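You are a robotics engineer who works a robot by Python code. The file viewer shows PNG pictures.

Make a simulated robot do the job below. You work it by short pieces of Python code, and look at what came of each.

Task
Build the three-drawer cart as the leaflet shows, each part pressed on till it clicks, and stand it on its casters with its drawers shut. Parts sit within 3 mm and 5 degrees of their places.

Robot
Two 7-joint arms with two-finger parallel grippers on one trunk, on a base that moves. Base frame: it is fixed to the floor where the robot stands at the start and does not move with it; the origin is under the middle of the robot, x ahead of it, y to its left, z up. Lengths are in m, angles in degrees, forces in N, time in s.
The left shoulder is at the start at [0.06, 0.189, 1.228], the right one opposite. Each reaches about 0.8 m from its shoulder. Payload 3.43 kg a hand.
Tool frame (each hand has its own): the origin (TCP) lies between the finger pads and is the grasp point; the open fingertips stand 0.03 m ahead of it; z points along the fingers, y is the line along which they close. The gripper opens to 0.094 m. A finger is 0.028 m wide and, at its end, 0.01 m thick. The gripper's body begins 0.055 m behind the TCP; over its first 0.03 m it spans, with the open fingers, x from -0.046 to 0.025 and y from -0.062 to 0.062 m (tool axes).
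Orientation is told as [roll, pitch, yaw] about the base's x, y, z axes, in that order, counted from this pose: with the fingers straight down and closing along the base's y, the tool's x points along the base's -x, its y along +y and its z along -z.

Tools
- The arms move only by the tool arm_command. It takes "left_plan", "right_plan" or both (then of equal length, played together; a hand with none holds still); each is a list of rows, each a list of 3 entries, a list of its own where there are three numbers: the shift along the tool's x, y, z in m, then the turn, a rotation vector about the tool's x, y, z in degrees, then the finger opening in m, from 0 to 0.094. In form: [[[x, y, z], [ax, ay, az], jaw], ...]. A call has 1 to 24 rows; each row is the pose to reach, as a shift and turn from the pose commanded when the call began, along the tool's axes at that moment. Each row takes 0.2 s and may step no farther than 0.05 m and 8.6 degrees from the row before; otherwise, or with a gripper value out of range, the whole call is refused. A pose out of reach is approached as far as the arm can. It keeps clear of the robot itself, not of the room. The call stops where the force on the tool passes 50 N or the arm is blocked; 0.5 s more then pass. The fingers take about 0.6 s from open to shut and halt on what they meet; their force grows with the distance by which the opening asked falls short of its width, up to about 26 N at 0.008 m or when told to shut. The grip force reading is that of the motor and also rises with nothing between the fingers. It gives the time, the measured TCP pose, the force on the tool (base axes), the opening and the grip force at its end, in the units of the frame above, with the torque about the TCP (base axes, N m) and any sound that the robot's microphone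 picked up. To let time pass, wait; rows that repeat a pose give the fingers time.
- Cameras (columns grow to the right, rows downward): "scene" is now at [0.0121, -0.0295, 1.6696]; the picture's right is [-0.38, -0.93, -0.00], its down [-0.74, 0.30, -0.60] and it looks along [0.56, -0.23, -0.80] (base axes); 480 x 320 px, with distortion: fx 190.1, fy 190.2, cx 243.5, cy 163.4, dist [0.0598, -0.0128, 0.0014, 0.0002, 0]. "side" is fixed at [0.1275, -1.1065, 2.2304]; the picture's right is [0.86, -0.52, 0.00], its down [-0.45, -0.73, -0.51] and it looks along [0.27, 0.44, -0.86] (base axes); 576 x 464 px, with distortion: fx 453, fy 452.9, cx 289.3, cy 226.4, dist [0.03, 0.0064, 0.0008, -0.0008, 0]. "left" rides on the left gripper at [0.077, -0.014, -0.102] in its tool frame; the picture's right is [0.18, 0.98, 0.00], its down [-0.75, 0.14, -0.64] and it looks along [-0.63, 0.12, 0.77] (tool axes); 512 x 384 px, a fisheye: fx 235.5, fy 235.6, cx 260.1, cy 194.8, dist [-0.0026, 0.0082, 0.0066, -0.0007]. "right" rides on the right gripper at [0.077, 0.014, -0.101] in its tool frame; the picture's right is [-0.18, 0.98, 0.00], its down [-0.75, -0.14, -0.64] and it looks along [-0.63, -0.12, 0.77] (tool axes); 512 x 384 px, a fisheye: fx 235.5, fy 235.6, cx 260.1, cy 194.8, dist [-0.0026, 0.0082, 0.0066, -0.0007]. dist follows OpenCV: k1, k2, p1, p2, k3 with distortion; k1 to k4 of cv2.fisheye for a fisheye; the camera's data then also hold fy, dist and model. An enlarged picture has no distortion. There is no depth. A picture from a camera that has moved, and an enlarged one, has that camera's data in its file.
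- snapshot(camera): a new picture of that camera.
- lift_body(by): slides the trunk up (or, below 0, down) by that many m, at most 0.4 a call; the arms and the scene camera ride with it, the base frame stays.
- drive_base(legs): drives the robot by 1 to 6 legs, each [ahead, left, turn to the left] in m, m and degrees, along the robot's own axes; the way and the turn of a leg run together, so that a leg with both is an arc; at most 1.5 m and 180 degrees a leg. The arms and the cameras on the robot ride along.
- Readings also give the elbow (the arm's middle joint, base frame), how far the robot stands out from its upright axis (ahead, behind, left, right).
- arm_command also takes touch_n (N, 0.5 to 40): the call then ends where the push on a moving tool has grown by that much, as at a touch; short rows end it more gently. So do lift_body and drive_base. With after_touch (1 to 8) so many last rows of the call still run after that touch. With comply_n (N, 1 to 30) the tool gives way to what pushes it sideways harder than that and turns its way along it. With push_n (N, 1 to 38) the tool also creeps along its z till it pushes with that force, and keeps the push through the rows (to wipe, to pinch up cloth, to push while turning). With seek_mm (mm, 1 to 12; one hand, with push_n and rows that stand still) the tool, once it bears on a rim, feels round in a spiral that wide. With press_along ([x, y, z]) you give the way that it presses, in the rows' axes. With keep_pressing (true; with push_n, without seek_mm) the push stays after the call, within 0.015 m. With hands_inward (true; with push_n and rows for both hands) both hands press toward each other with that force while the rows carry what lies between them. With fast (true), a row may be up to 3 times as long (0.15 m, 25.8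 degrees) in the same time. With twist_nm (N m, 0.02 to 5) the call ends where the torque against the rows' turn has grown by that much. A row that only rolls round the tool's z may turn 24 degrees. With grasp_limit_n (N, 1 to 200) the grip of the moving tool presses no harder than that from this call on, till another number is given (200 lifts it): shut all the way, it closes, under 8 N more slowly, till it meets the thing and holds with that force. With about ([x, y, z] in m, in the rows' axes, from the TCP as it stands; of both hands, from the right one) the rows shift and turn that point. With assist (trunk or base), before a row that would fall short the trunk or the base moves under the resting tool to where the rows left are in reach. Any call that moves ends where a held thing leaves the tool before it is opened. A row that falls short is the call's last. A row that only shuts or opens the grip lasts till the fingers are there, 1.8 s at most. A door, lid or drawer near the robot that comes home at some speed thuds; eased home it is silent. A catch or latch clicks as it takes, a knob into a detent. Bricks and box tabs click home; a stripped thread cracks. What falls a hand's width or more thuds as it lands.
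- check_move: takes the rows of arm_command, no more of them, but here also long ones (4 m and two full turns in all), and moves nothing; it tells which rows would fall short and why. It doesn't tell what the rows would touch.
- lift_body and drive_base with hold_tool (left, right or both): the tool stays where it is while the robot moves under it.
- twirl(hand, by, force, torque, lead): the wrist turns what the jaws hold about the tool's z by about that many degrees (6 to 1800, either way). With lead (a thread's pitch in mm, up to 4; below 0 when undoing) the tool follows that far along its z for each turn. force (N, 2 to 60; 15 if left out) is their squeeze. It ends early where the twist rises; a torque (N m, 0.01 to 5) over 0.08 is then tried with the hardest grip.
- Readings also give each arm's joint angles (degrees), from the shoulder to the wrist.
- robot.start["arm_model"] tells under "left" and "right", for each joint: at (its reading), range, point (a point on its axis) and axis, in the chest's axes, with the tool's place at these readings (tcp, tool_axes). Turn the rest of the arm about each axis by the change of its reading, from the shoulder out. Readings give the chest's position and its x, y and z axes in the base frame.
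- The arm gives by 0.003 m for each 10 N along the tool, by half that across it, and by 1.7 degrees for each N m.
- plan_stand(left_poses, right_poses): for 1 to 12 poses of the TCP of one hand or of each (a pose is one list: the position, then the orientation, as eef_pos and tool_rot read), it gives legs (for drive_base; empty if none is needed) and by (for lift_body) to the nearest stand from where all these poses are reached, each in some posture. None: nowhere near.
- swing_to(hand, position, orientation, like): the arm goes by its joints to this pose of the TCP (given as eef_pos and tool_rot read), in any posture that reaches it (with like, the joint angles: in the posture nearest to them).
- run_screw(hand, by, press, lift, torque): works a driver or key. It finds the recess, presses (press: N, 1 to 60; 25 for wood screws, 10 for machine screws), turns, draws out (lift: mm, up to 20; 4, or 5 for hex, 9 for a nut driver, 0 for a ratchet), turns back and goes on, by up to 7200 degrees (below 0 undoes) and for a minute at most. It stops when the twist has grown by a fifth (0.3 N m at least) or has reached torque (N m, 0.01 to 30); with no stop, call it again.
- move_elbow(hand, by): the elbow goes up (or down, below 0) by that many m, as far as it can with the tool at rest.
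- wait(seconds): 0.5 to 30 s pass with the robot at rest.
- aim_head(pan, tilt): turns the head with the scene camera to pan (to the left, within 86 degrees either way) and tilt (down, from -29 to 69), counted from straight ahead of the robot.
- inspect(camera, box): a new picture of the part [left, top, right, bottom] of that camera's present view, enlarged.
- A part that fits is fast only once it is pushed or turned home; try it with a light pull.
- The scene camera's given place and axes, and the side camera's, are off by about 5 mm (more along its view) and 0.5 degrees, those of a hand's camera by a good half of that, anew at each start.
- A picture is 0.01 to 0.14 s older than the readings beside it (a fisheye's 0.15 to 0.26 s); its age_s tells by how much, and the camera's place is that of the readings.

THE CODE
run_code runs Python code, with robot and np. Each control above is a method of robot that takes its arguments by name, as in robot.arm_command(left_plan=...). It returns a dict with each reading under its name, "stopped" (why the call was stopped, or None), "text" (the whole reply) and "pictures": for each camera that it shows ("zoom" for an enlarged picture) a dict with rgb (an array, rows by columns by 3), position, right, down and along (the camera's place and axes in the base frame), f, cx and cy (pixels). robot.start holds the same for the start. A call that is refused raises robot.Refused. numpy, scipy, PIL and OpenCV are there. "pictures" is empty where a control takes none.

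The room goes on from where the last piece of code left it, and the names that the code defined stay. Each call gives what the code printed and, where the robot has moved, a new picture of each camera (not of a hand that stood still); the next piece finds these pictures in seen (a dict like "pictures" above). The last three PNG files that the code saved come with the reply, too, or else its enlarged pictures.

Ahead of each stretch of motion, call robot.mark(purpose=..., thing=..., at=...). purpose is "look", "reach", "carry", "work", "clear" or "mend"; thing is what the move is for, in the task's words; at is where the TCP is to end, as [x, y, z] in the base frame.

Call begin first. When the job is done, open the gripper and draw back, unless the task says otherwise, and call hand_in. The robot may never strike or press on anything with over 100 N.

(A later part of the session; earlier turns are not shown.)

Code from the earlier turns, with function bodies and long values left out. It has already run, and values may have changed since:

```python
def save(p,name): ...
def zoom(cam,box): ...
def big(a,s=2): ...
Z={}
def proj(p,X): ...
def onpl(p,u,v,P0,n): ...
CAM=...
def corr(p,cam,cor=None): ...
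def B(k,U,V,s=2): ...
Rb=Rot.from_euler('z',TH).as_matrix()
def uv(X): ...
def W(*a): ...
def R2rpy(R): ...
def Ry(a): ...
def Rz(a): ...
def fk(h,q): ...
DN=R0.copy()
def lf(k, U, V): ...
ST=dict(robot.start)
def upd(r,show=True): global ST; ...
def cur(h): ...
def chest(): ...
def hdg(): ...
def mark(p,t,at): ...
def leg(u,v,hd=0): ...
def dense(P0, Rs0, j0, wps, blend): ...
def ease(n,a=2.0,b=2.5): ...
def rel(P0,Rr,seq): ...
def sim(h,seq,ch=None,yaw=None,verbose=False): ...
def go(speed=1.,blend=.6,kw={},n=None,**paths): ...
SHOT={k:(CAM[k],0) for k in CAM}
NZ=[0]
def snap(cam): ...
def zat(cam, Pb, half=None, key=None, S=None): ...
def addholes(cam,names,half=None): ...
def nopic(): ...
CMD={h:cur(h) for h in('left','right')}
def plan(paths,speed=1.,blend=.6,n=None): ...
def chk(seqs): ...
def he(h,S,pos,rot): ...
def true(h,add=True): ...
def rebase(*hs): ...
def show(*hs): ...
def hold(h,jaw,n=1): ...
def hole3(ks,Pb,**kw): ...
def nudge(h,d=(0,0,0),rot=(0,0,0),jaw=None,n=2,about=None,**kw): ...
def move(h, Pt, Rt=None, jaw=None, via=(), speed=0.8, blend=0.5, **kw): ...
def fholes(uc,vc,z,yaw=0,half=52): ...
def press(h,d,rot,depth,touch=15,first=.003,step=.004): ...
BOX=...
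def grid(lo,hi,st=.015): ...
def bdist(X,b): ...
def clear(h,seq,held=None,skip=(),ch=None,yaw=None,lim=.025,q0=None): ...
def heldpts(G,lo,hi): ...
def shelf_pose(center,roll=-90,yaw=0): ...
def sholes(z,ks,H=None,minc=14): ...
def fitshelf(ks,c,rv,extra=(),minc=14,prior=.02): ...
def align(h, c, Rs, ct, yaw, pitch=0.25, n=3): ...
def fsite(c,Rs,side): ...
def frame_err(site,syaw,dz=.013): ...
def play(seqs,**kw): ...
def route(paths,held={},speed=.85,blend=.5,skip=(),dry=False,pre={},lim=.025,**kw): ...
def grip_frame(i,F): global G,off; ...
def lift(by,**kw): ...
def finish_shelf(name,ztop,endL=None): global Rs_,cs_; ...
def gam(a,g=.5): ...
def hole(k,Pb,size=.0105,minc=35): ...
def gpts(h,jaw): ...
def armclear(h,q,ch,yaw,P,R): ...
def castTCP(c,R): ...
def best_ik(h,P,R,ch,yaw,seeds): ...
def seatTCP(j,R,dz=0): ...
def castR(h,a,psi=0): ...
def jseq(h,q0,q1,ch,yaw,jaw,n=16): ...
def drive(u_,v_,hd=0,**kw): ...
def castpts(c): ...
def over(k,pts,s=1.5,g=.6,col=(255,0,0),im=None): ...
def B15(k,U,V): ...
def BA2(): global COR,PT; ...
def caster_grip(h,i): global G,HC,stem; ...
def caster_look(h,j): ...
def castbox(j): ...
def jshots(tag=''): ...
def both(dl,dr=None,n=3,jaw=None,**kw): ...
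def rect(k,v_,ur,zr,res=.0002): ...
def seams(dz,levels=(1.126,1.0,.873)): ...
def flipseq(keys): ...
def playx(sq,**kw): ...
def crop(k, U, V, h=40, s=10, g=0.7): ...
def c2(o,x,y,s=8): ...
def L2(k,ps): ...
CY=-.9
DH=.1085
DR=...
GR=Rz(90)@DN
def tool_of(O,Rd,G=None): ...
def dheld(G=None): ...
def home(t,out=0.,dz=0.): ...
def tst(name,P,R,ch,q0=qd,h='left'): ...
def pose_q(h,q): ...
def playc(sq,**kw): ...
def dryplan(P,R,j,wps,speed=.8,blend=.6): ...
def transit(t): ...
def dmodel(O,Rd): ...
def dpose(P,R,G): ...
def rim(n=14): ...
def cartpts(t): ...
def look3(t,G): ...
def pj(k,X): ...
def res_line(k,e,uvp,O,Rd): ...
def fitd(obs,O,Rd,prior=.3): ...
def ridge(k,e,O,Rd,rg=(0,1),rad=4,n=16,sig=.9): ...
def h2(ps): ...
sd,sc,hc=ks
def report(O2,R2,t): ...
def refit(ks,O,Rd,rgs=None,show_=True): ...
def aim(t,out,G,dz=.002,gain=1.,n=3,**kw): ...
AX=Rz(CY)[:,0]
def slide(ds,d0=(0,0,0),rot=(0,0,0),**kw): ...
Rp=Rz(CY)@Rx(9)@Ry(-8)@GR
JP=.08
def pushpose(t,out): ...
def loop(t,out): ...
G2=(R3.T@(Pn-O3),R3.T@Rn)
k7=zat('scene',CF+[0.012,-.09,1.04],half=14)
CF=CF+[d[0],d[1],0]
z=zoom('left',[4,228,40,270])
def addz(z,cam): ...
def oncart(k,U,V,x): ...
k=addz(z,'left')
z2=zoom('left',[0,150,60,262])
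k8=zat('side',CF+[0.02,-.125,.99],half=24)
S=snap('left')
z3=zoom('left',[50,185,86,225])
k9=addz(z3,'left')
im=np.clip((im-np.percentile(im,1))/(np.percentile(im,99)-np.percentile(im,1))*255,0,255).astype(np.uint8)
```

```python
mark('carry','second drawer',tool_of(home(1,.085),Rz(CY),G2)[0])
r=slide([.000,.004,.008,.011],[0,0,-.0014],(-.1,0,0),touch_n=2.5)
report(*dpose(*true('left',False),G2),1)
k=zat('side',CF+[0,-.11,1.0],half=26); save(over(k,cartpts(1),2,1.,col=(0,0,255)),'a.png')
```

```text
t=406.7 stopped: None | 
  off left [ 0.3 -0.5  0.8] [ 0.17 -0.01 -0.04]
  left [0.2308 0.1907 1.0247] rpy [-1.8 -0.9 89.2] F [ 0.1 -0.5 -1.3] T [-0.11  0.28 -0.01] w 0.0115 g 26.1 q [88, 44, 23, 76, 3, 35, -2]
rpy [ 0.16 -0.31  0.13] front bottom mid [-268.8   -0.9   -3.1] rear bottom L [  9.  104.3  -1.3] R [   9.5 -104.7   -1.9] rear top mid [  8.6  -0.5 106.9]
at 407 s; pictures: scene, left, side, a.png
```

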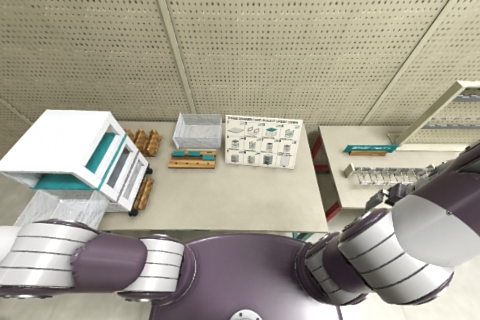

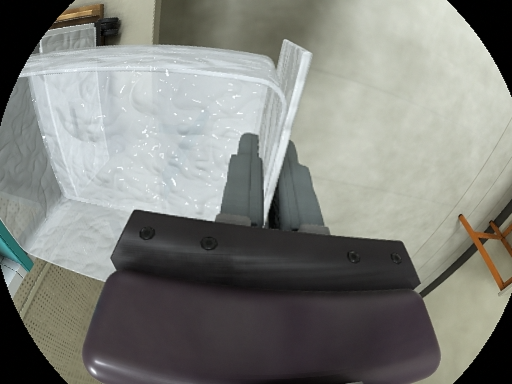

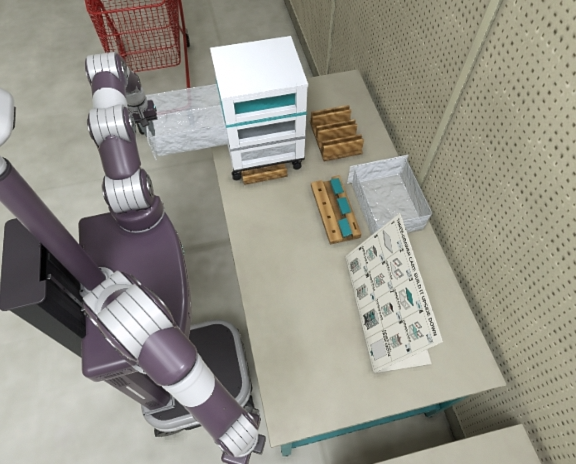

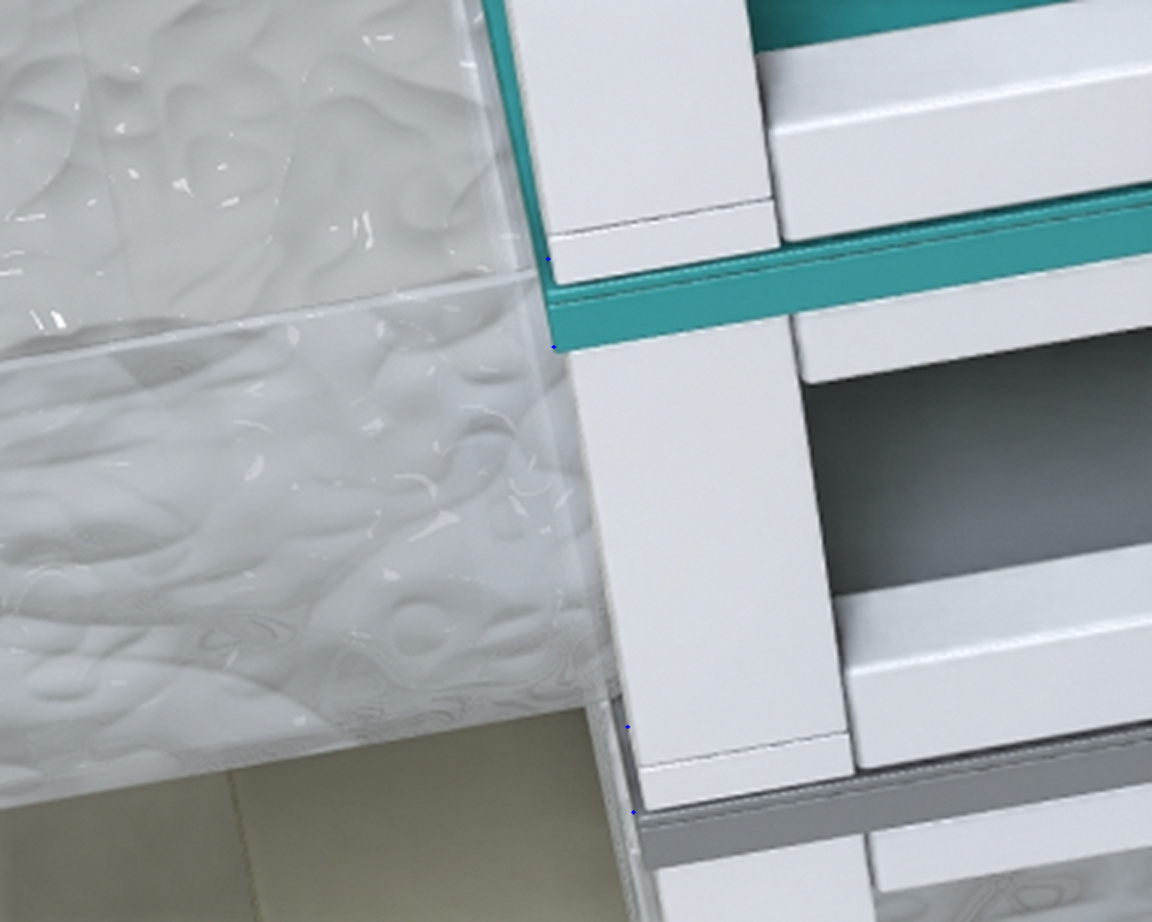

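```python
fs=np.linspace(0,1,11)[1:]
P,R=CMD['left']; sq={'left':[(P+AX*.184*f+[0,0,.0006*min(1,3*f)-.0012*f],Ry(.45*min(1,2*f))@R,0.) for f in fs]}
clear('left',sq['left'],lim=.04); assert 'every row' in chk(sq)
r=play(sq,touch_n=4.5); show('left'); report(*dpose(*true('left',False),G2),1)
k=zat('side',CF+[0,-.11,1.0],half=26); save(over(k,cartpts(1),2,1.,col=(0,0,255)),'a.png')
```

```text
clear left 10 rows; ik 0.0 end q [66. 53. 18. 66.  1. 42. 22.] min|q6| 35.0 max dq 3.0 {('body', 'cart'): (0.028, 9)}
 check: every row is in reach
t=414.5 stopped: None | 
  off left [ 0.5 -0.8  1.7] [ 0.09  0.14 -0.33]
  left [0.4151 0.1874 1.0253] rpy [-1.2 -0.8 88.9] F [-1.   0.3  1.9] T [-0.11  0.09  0.  ] w 0.0114 g 25.8 q [66, 52, 18, 66, 1, 42, 22]
rpy [ 0.12  0.28 -0.16] front bottom mid [-85.2  -1.3  -2.5] rear bottom L [193.1 102.4  -3.7] R [ 192.5 -106.6   -4.1] rear top mid [193.4  -2.4 104.6]
at 414 s; pictures: scene, left, side, a.png
```

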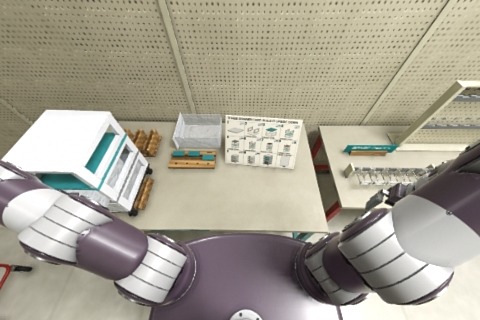

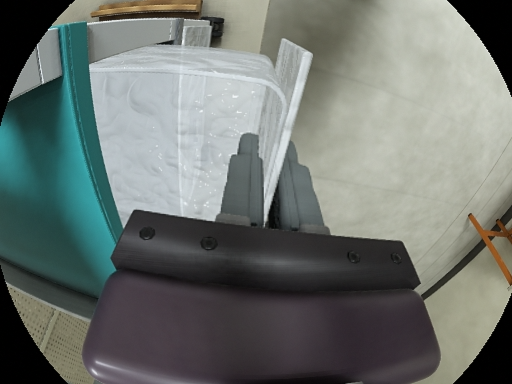

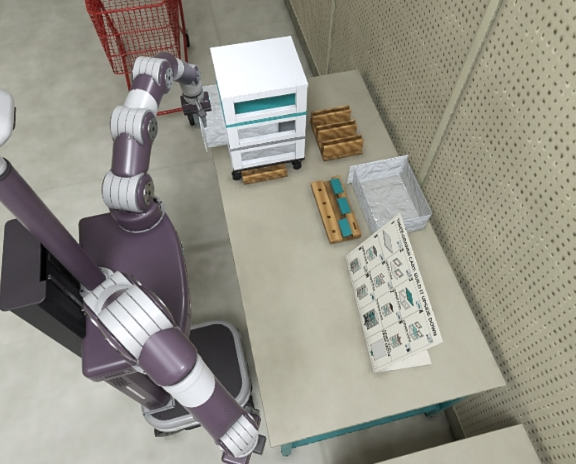

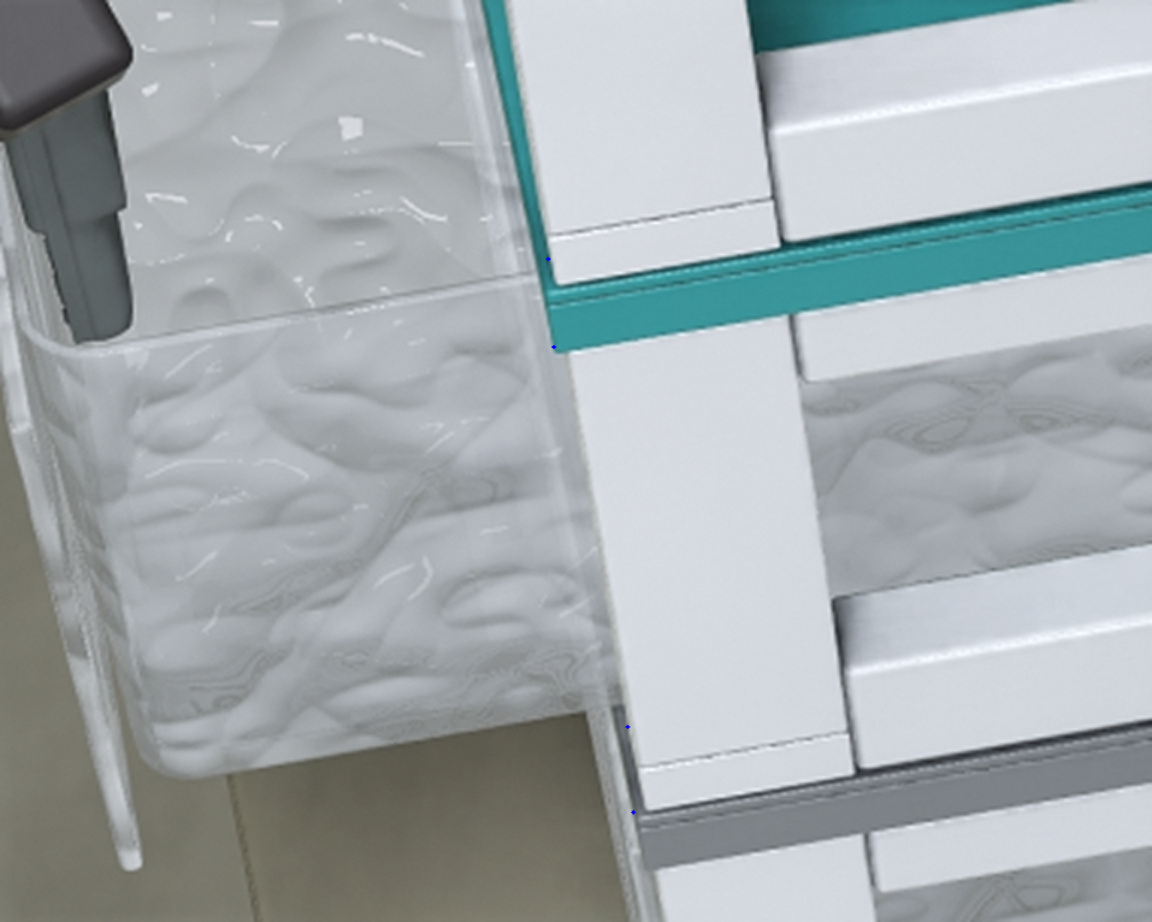

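```python
FLOOR=[.8050,.9297,1.0558]
P,R=CMD['left']
r=play({'left':[(P+[0,0,.0005],R,.03)]})
BOX['dout']=(home(1,.085)+[-.018,-.03,-.05],home(1,.085)+[0,.03,-.03]); BOX['dpl']=(home(1,.085)+[-.003,-.12,-DH],home(1,.085)+[.004,.12,0])
mark('work','second drawer: push it shut',pushpose(1,0))
r=route({'left':loop(1,.085)},speed=.6,blend=.35,lim=.03)
BOX.pop('dout'); BOX.pop('dpl')
P,R=CMD['left']; Pe=pushpose(1,-.0008)
sq={'left':[(P+(Pe-P)*f,Rp,JP) for f in(.2,.4,.6,.78,.88,.94,.97,1.)]}; assert 'every row' in chk(sq)
r=play(sq,touch_n=4.5); show('left'); print(true('left',False)[0]-pushpose(1,0))
k=zat('side',CF+[0,-.11,1.0],half=26); save(over(k,cartpts(1),2,1.,col=(0,0,255)),'a.png')
k=zat('left',CF+[0,-.03,1.02],half=130); save(over(k,cartpts(1),2,.8,col=(0,0,255)),'b.png')
```

```text
t=415.6 stopped: None | 
  off left [-0.2  0.9  0.4] [ 0.07  0.19 -0.16]
 clear left 10 rows; ik 0.0 end q [79. 49. 23. 69. 13. 30. -2.] min|q6| 30.0 max dq 7.0 {('finger', 'dout'): (0.002, 0), ('finger', 'dpl'): (0.009, 0), ('body', 'cart'): (0.028, 0)}
 check: every row is in reach
t=418.0 stopped: None | 
  off left [ 0.2 -0.1 -0. ] [-0.15  0.33 -0.06]
  left [0.3278 0.2327 1.0197] rpy [-7.7 -8.8 89. ] F [-0.5  0.6 -0.3] T [0.03 0.01 0.02] w 0.0803 g 0.0 q [78, 49, 22, 69, 12, 30, -1]
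 check: every row is in reach
t=422.6 stopped: None | 
  off left [-1.  -1.2 -1.3] [-0.05  0.32  0.06]
  left [0.4264 0.23   1.0184] rpy [-7.7 -8.9 89.1] F [-1.4  0.1  1.7] T [ 0.02 -0.    0.02] w 0.0802 g 0.0 q [67, 55, 18, 62, 7, 34, 15]
[-0.0002 -0.0012 -0.0013]
at 423 s; pictures: scene, left, side, a.png, b.png
```

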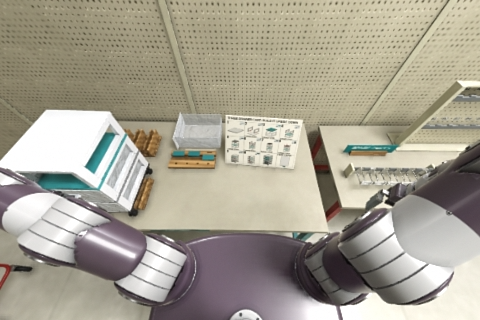

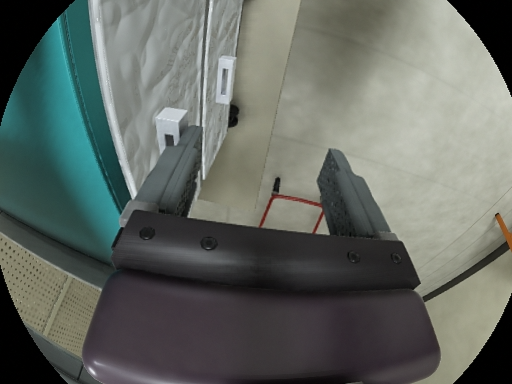

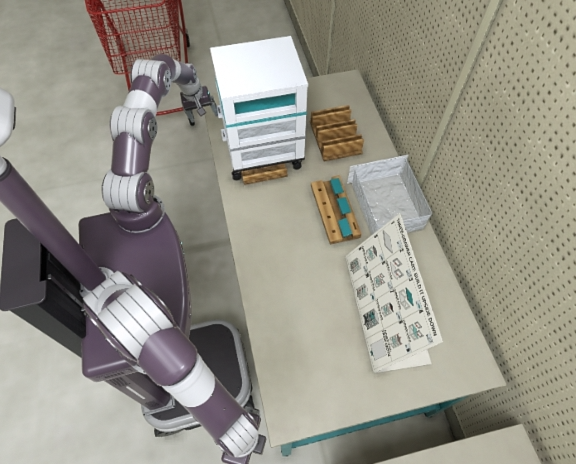

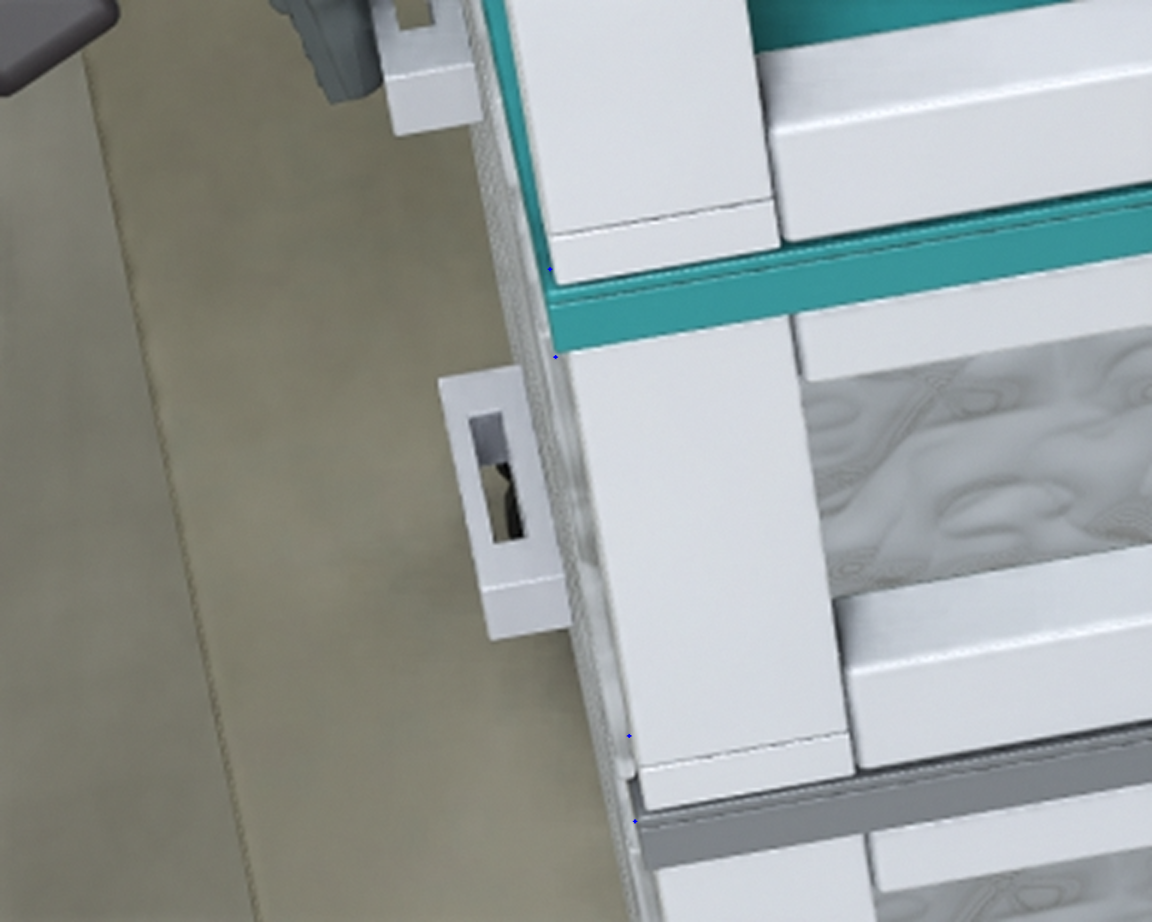

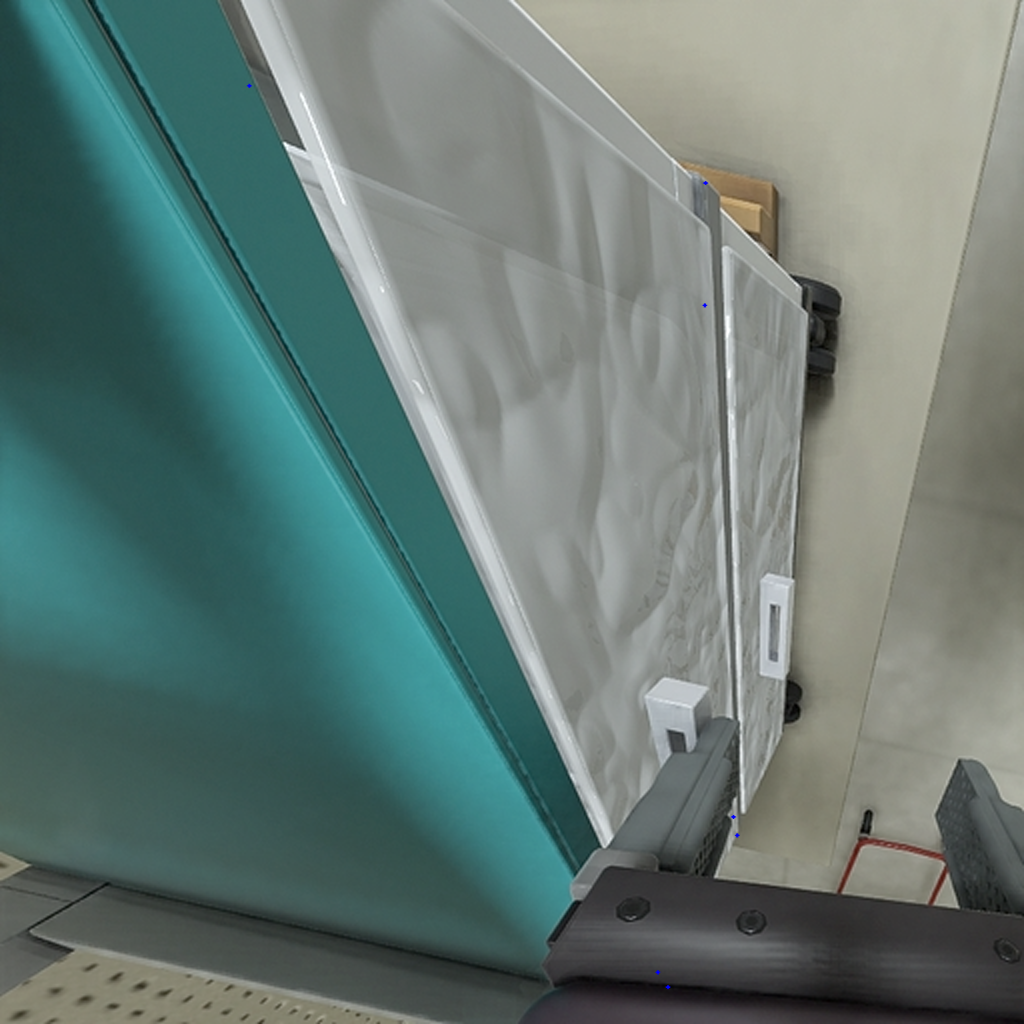

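```python
r=slide([.0008,.0014],touch_n=4.5); print(true('left',False)[0]-pushpose(1,0))
k=zat('side',CF+[0,-.11,1.0],half=26); save(over(k,cartpts(1),2,1.,col=(0,0,255)),'a.png')
k=zat('left',CF+[0,-.03,1.02],half=130); save(over(k,cartpts(1),2,.8,col=(0,0,255)),'b.png')
```

```text
t=423.8 stopped: stopped in row 2 (left hand): the force on the tool changed by as much as was asked; the commanded pose now lies on the row's line, as far along as the tool got | 
  off left [-1.8 -0.8 -0.9] [-0.04  0.25  0.05]
  left [0.4267 0.23   1.0184] rpy [-7.7 -8.9 89.1] F [-2.4  0.2 -0.1] T [-0.03  0.06  0.04] w 0.0801 g 0.1 q [67, 55, 18, 62, 7, 34, 15]
[ 0.0001 -0.0012 -0.0013]
at 424 s; pictures: scene, side, a.png, b.png
```

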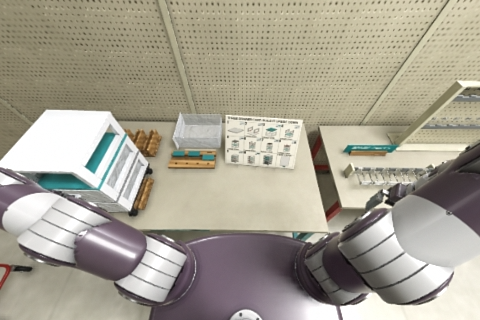

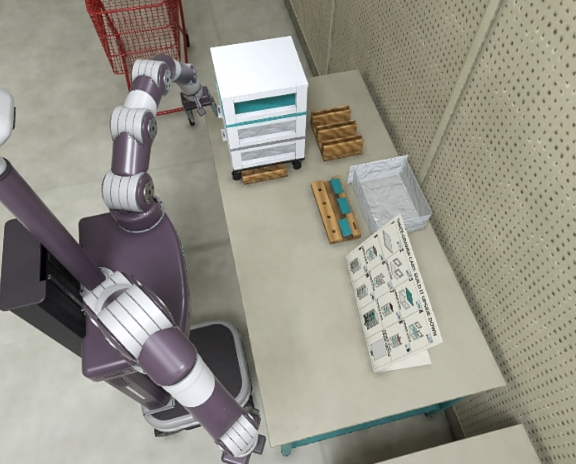

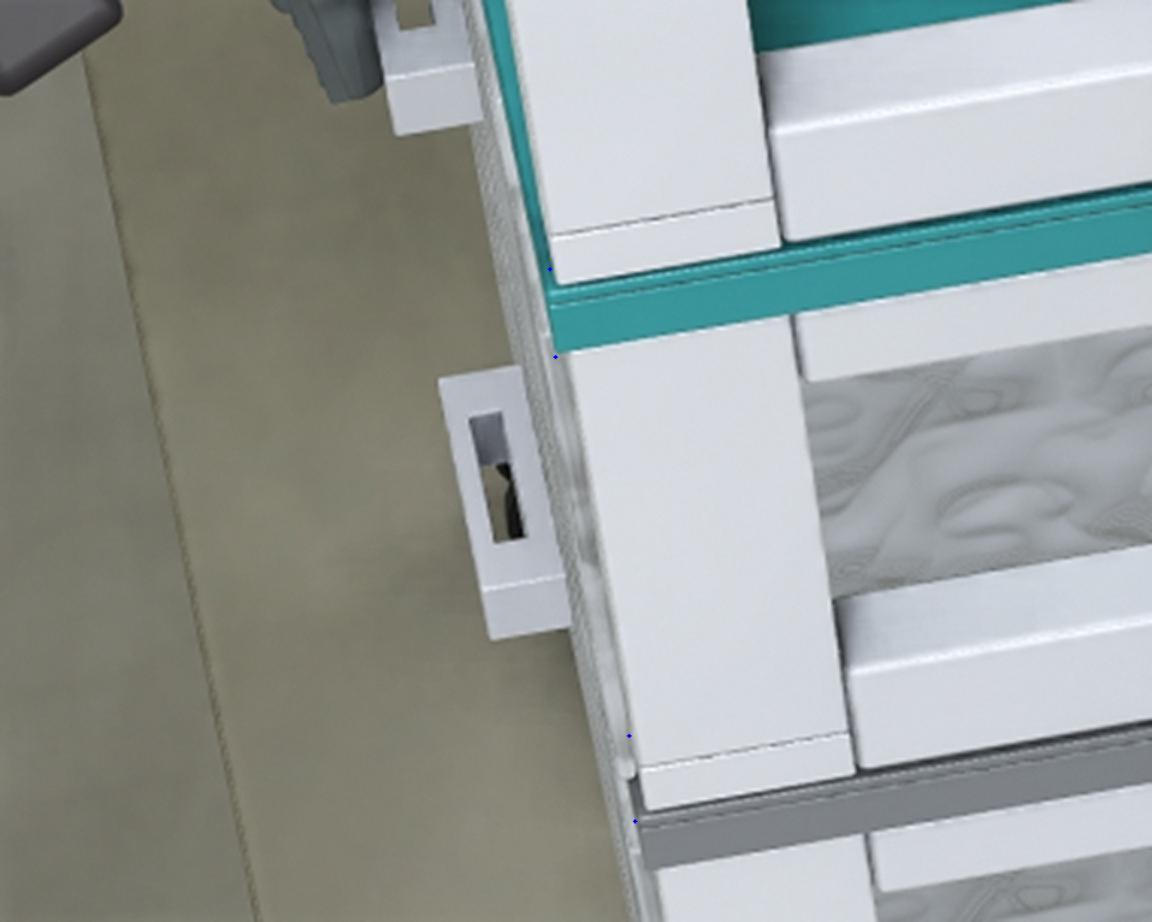

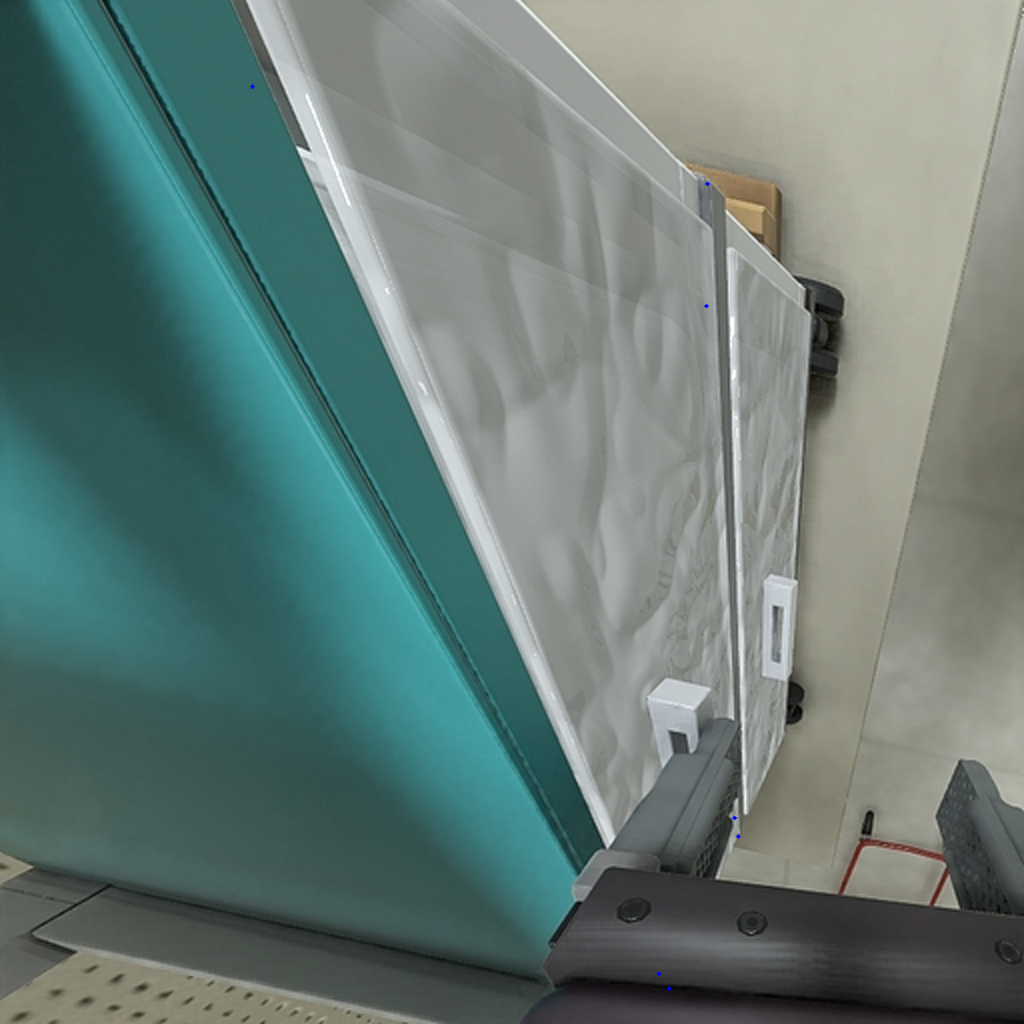

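```python
save(over(hc,[[u_,v_,.0] for u_ in(.5,.6,.7,.8) for v_ in(-.3,-.15,0,.1)],2,.5),'a.png')
c=chest(); kk=zat('side',[c[0],c[1],.5],half=110)
pts=[[c[0]+du,c[1]+dv,z] for du in(-.1,0) for dv in(-.08,) for z in(.3,.5,.74)]
save(over(kk,pts,2,.6),'b.png')
kr=zat('right',[c[0]+.05,c[1],.5],half=120); save(over(kr,pts,2,.6),'c.png')
```

```text
at 424 s; pictures: a.png, b.png, c.png
```

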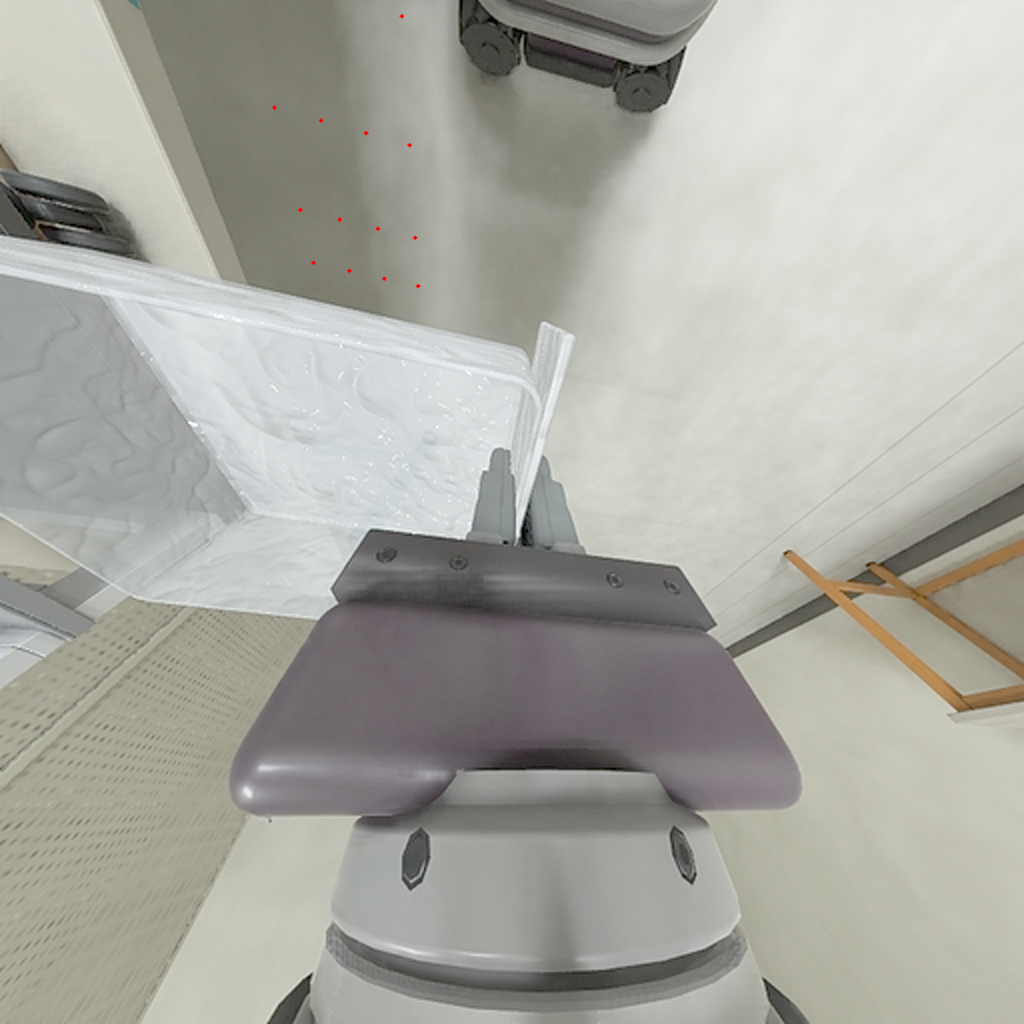

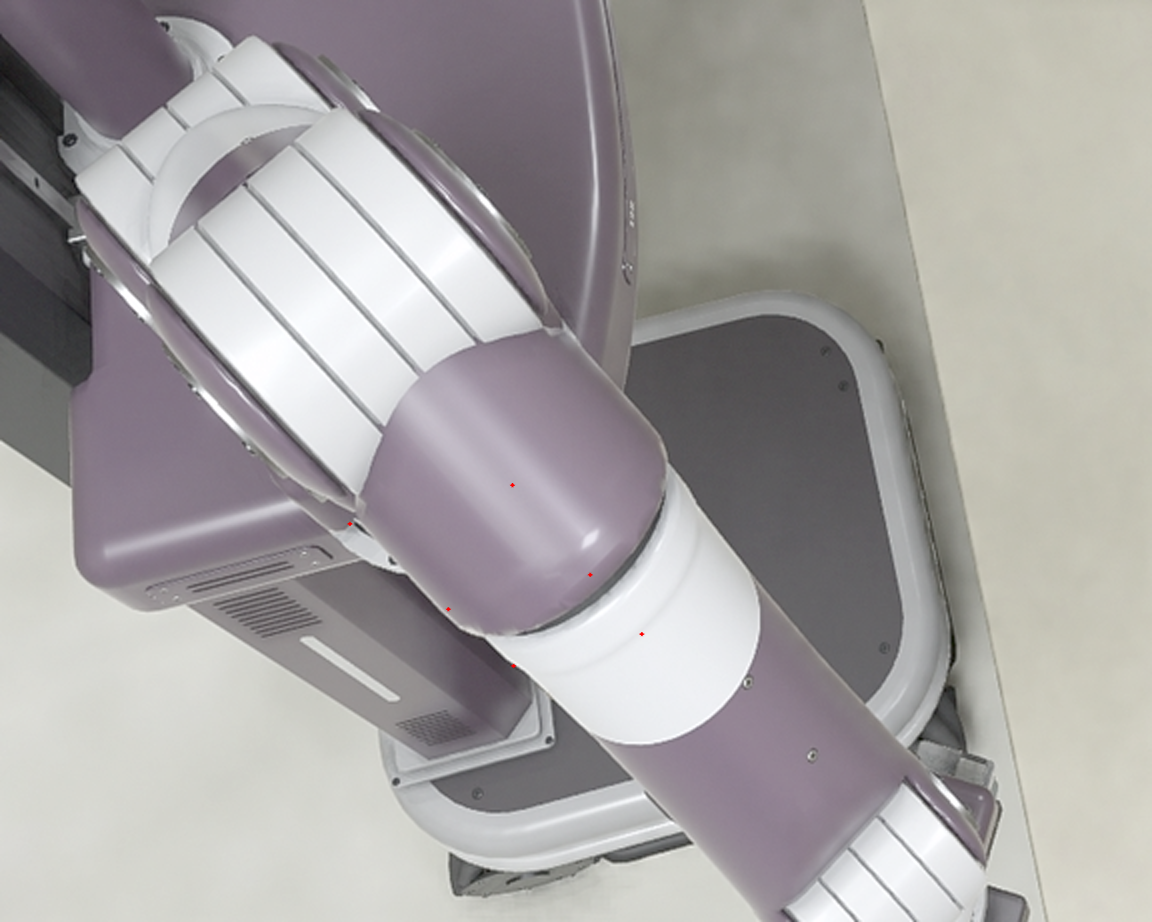

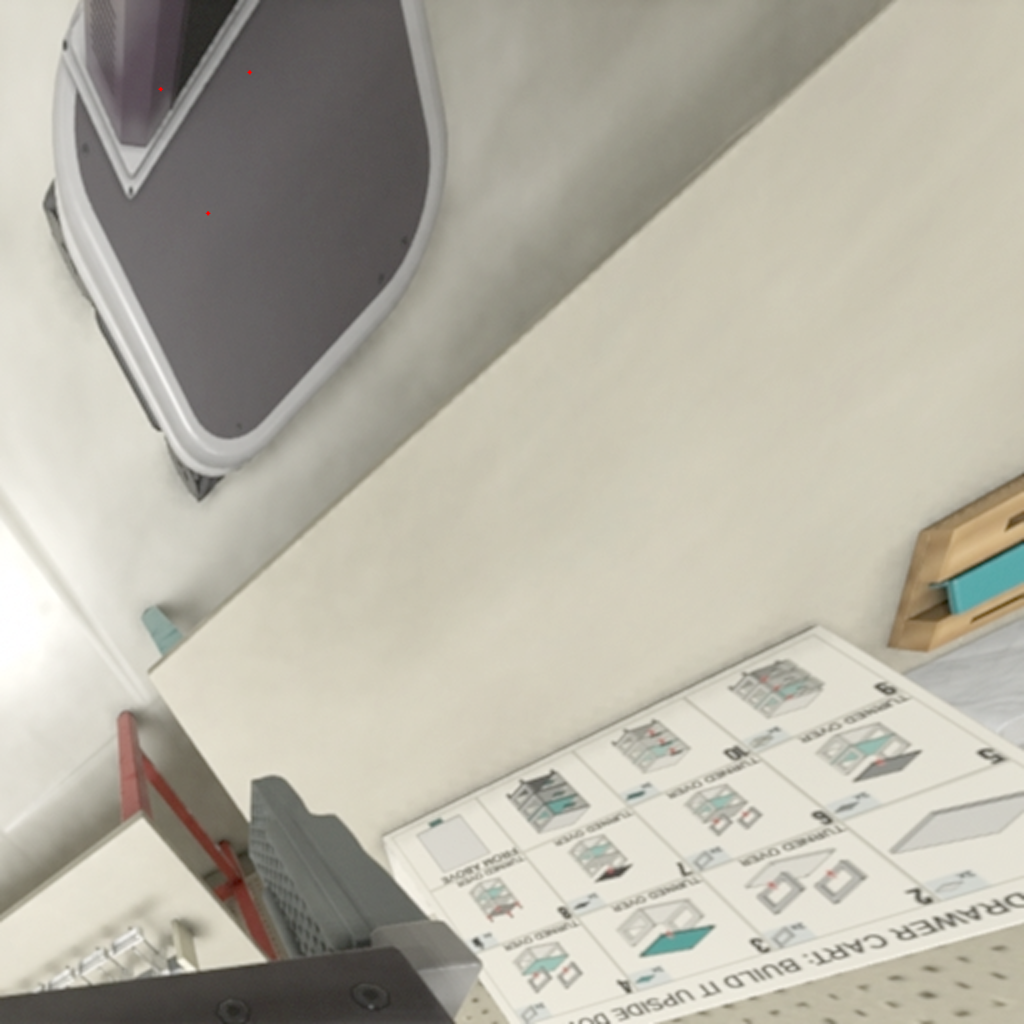

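```python
BOX['lugs']=([.477,.20,.86],[.50,.265,1.015])
P3,R3_=tool_of(DR[3][0],Rz(DR[3][1]),(np.array([.002,-.046,-.014]),GR)); print(P3,R2rpy(R3_))
ch3=np.array([.447,-.235,1.287]); tst('d3',P3,R3_,ch3,[0,70,15,55,0,35,0])
P,R=CMD['left']
paths={'left':[(P+[-.045,-.03,.03],Rp,.07),(np.array([.40,-.02,1.09]),Rz(60)@DN,.05),(np.array([.56,-.26,1.06]),R3_,.034)]}
mark('reach','third drawer',P3)
r=route(paths,speed=.9,blend=.6,lim=.04)
```

```text
[ 1.0069 -0.018   0.8355] [0. 0. 0.]
d3             [ 1.007 -0.018  0.836] q [ 3. 88. 11. 44. -0. 37. -3.] err 0.0
 clear left 17 rows; ik 0.0 end q [  1.  22.  33. 102.  -0.  24.  -2.] min|q6| 20.0 max dq 8.0 {('finger', 'cart'): (0.029, 0), ('finger', 'lugs'): (0.013, 0), ('body', 'cart'): (0.038, 0)}
 check: every row is in reach
t=428.2 stopped: None | 
  off left [0.3 0.3 0.2] [0.08 0.06 0.01]
  left [ 0.5603 -0.2597  1.0602] rpy [0.1 0.1 0. ] F [0.6 0.3 0.5] T [-0.02 -0.01 -0.01] w 0.035 g 0.1 q [1, 21, 34, 101, 0, 24, -2]
at 428 s; pictures: scene, left, side
```

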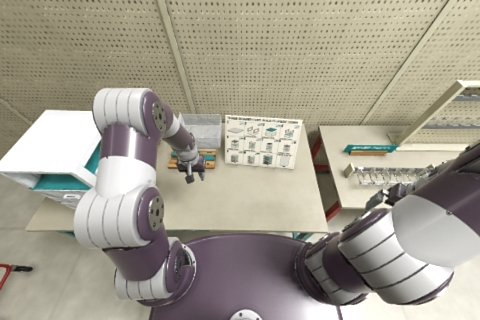

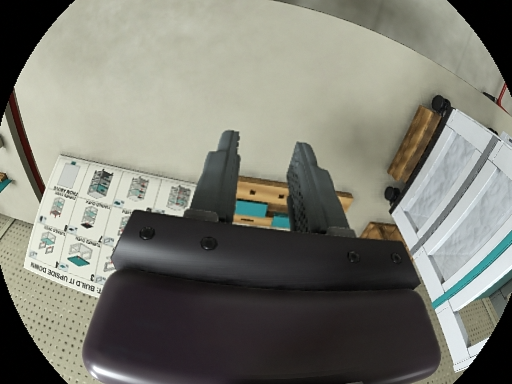

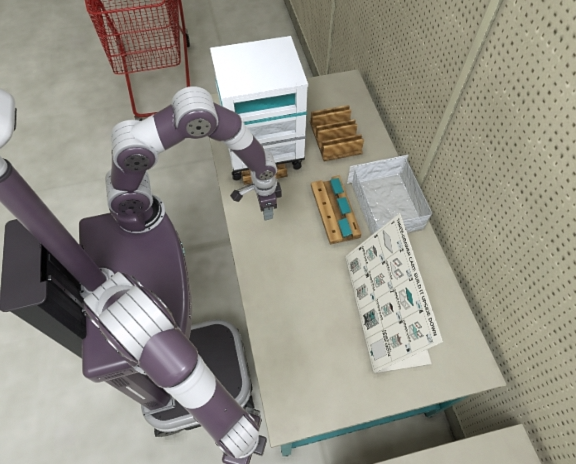

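```python
r=drive(.43,-.24,0); show()
t3=zat('scene',[1.05,-.13,.82],half=50); save(over(t3,rim()@Rz(DR[3][1]).T+DR[3][0],2,1.1),'a.png')
hh=zat('left',[.87,-.05,.775],half=60); save(big(gam(Z[hh]['rgb'],.8),2),'b.png')
th=zat('scene',[.86,-.14,.775],half=42); save(big(gam(Z[th]['rgb'],.8),2),'c.png')
```

```text
t=431.1 stopped: None | 
  chest [ 0.4324 -0.2432  1.2868] heading -0.67
  left [ 0.8433 -0.0505  1.0597] rpy [ 0.1  0.  -1.5] F [ 0.8 -0.8  0.1] T [-0.   -0.02  0.01] w 0.035 g 0.2 q [1, 21, 34, 101, 0, 24, -2]
  right [ 0.6453 -0.685   1.1615] rpy [  0.1   0.  -31. ] F [ 1.  -0.2  0.1] T [-0.02  0.    0.01] w 0.0944 g 0.2 q [58, 0, 30, 114, 0, 36, -28]
at 431 s; pictures: scene, right, left, side, a.png, b.png, c.png
```

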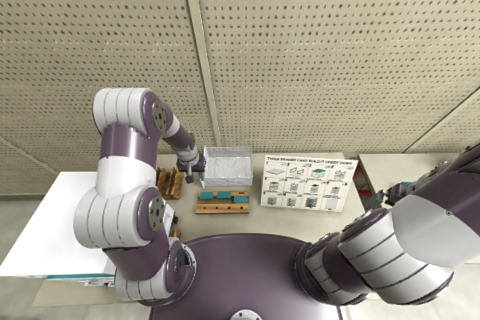

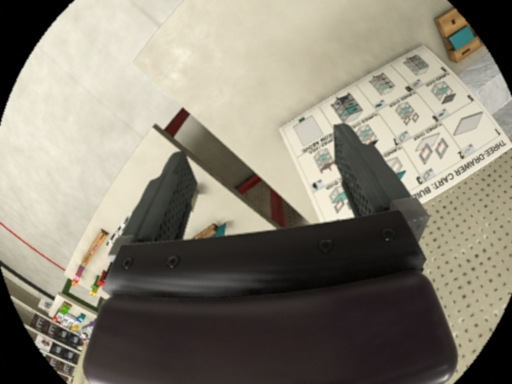

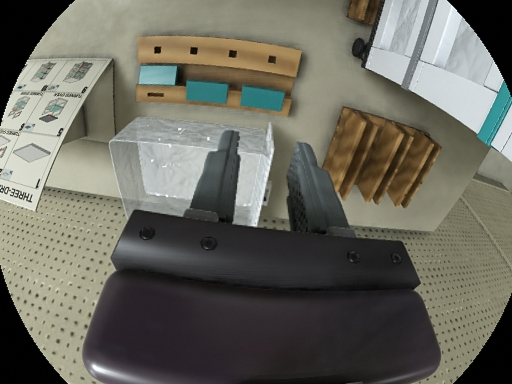

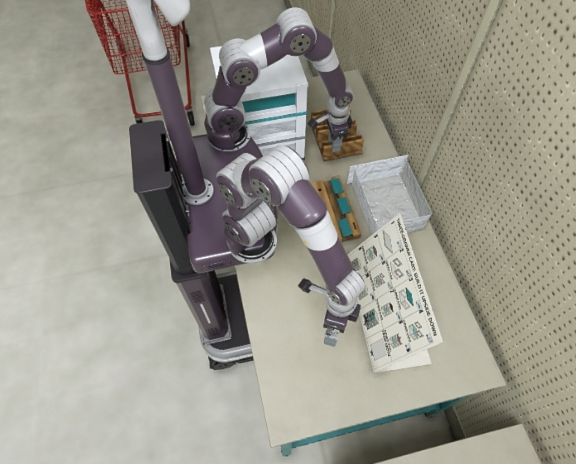

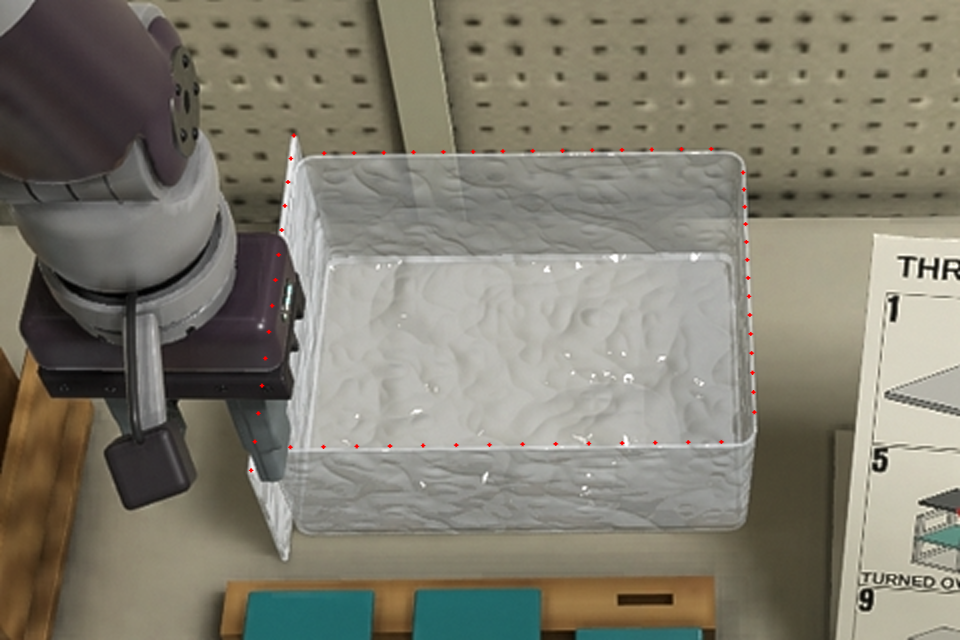

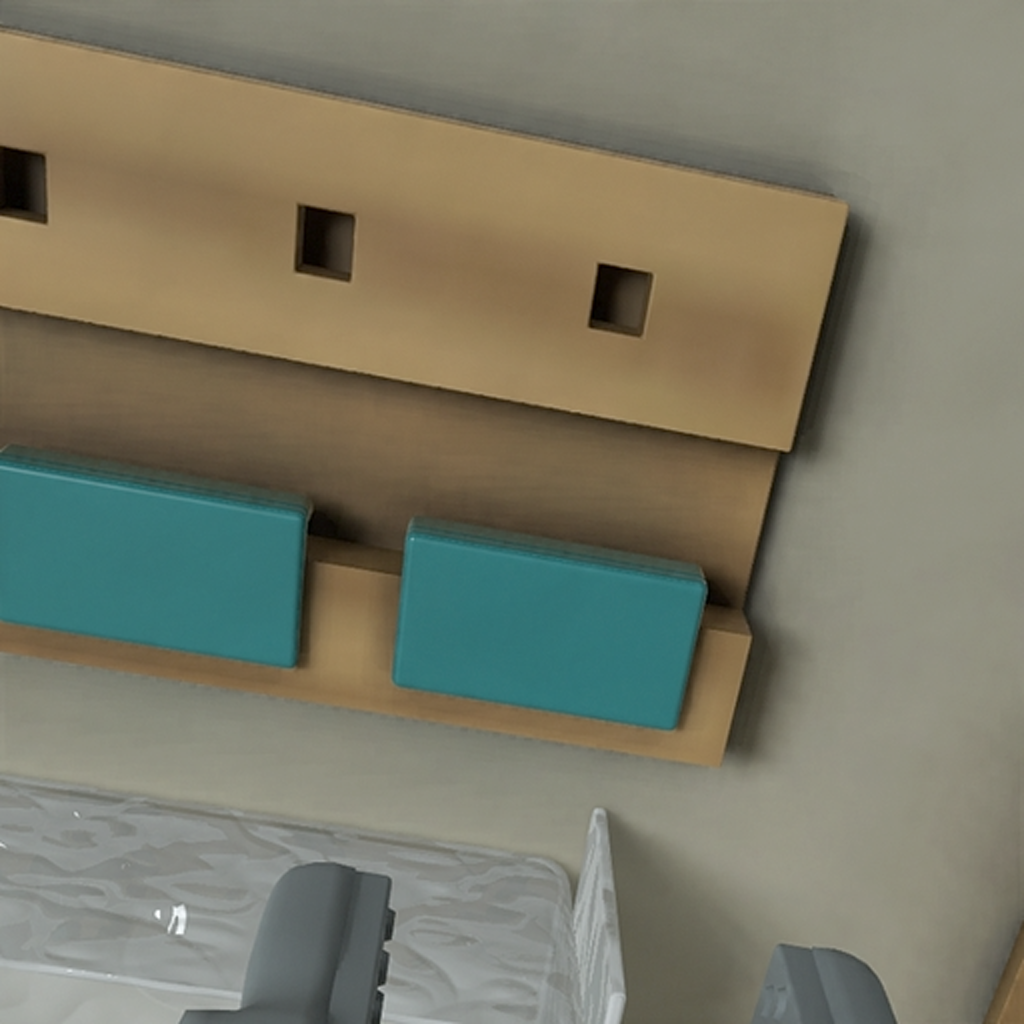

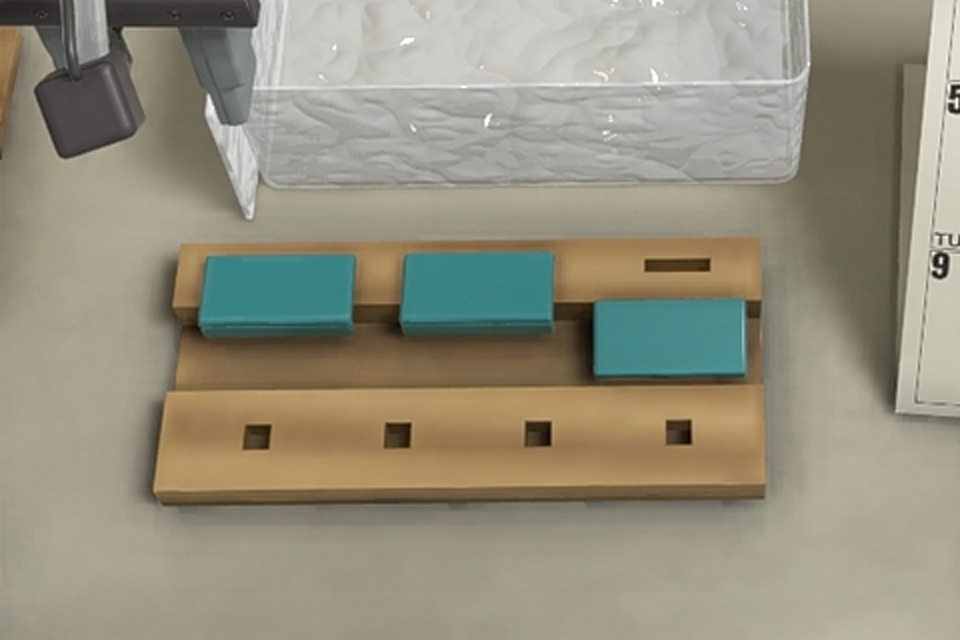

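```python
HK={}
for i,p in{1:[.872,-.046,.77],2:[.872,-.14,.77],3:[.845,-.228,.77]}.items():
    HK[i]={'left':zat('left',p,half=36),'scene':zat('scene',p,half=14),'side':zat('side',p,half=15),'right':zat('right',p,half=26)}
for c,n in(('left','a'),('side','b'),('right','c')): save(big(gam(Z[HK[3][c]]['rgb'],.7),2),n+'.png')
```

```text
at 431 s; pictures: a.png, b.png, c.png
```

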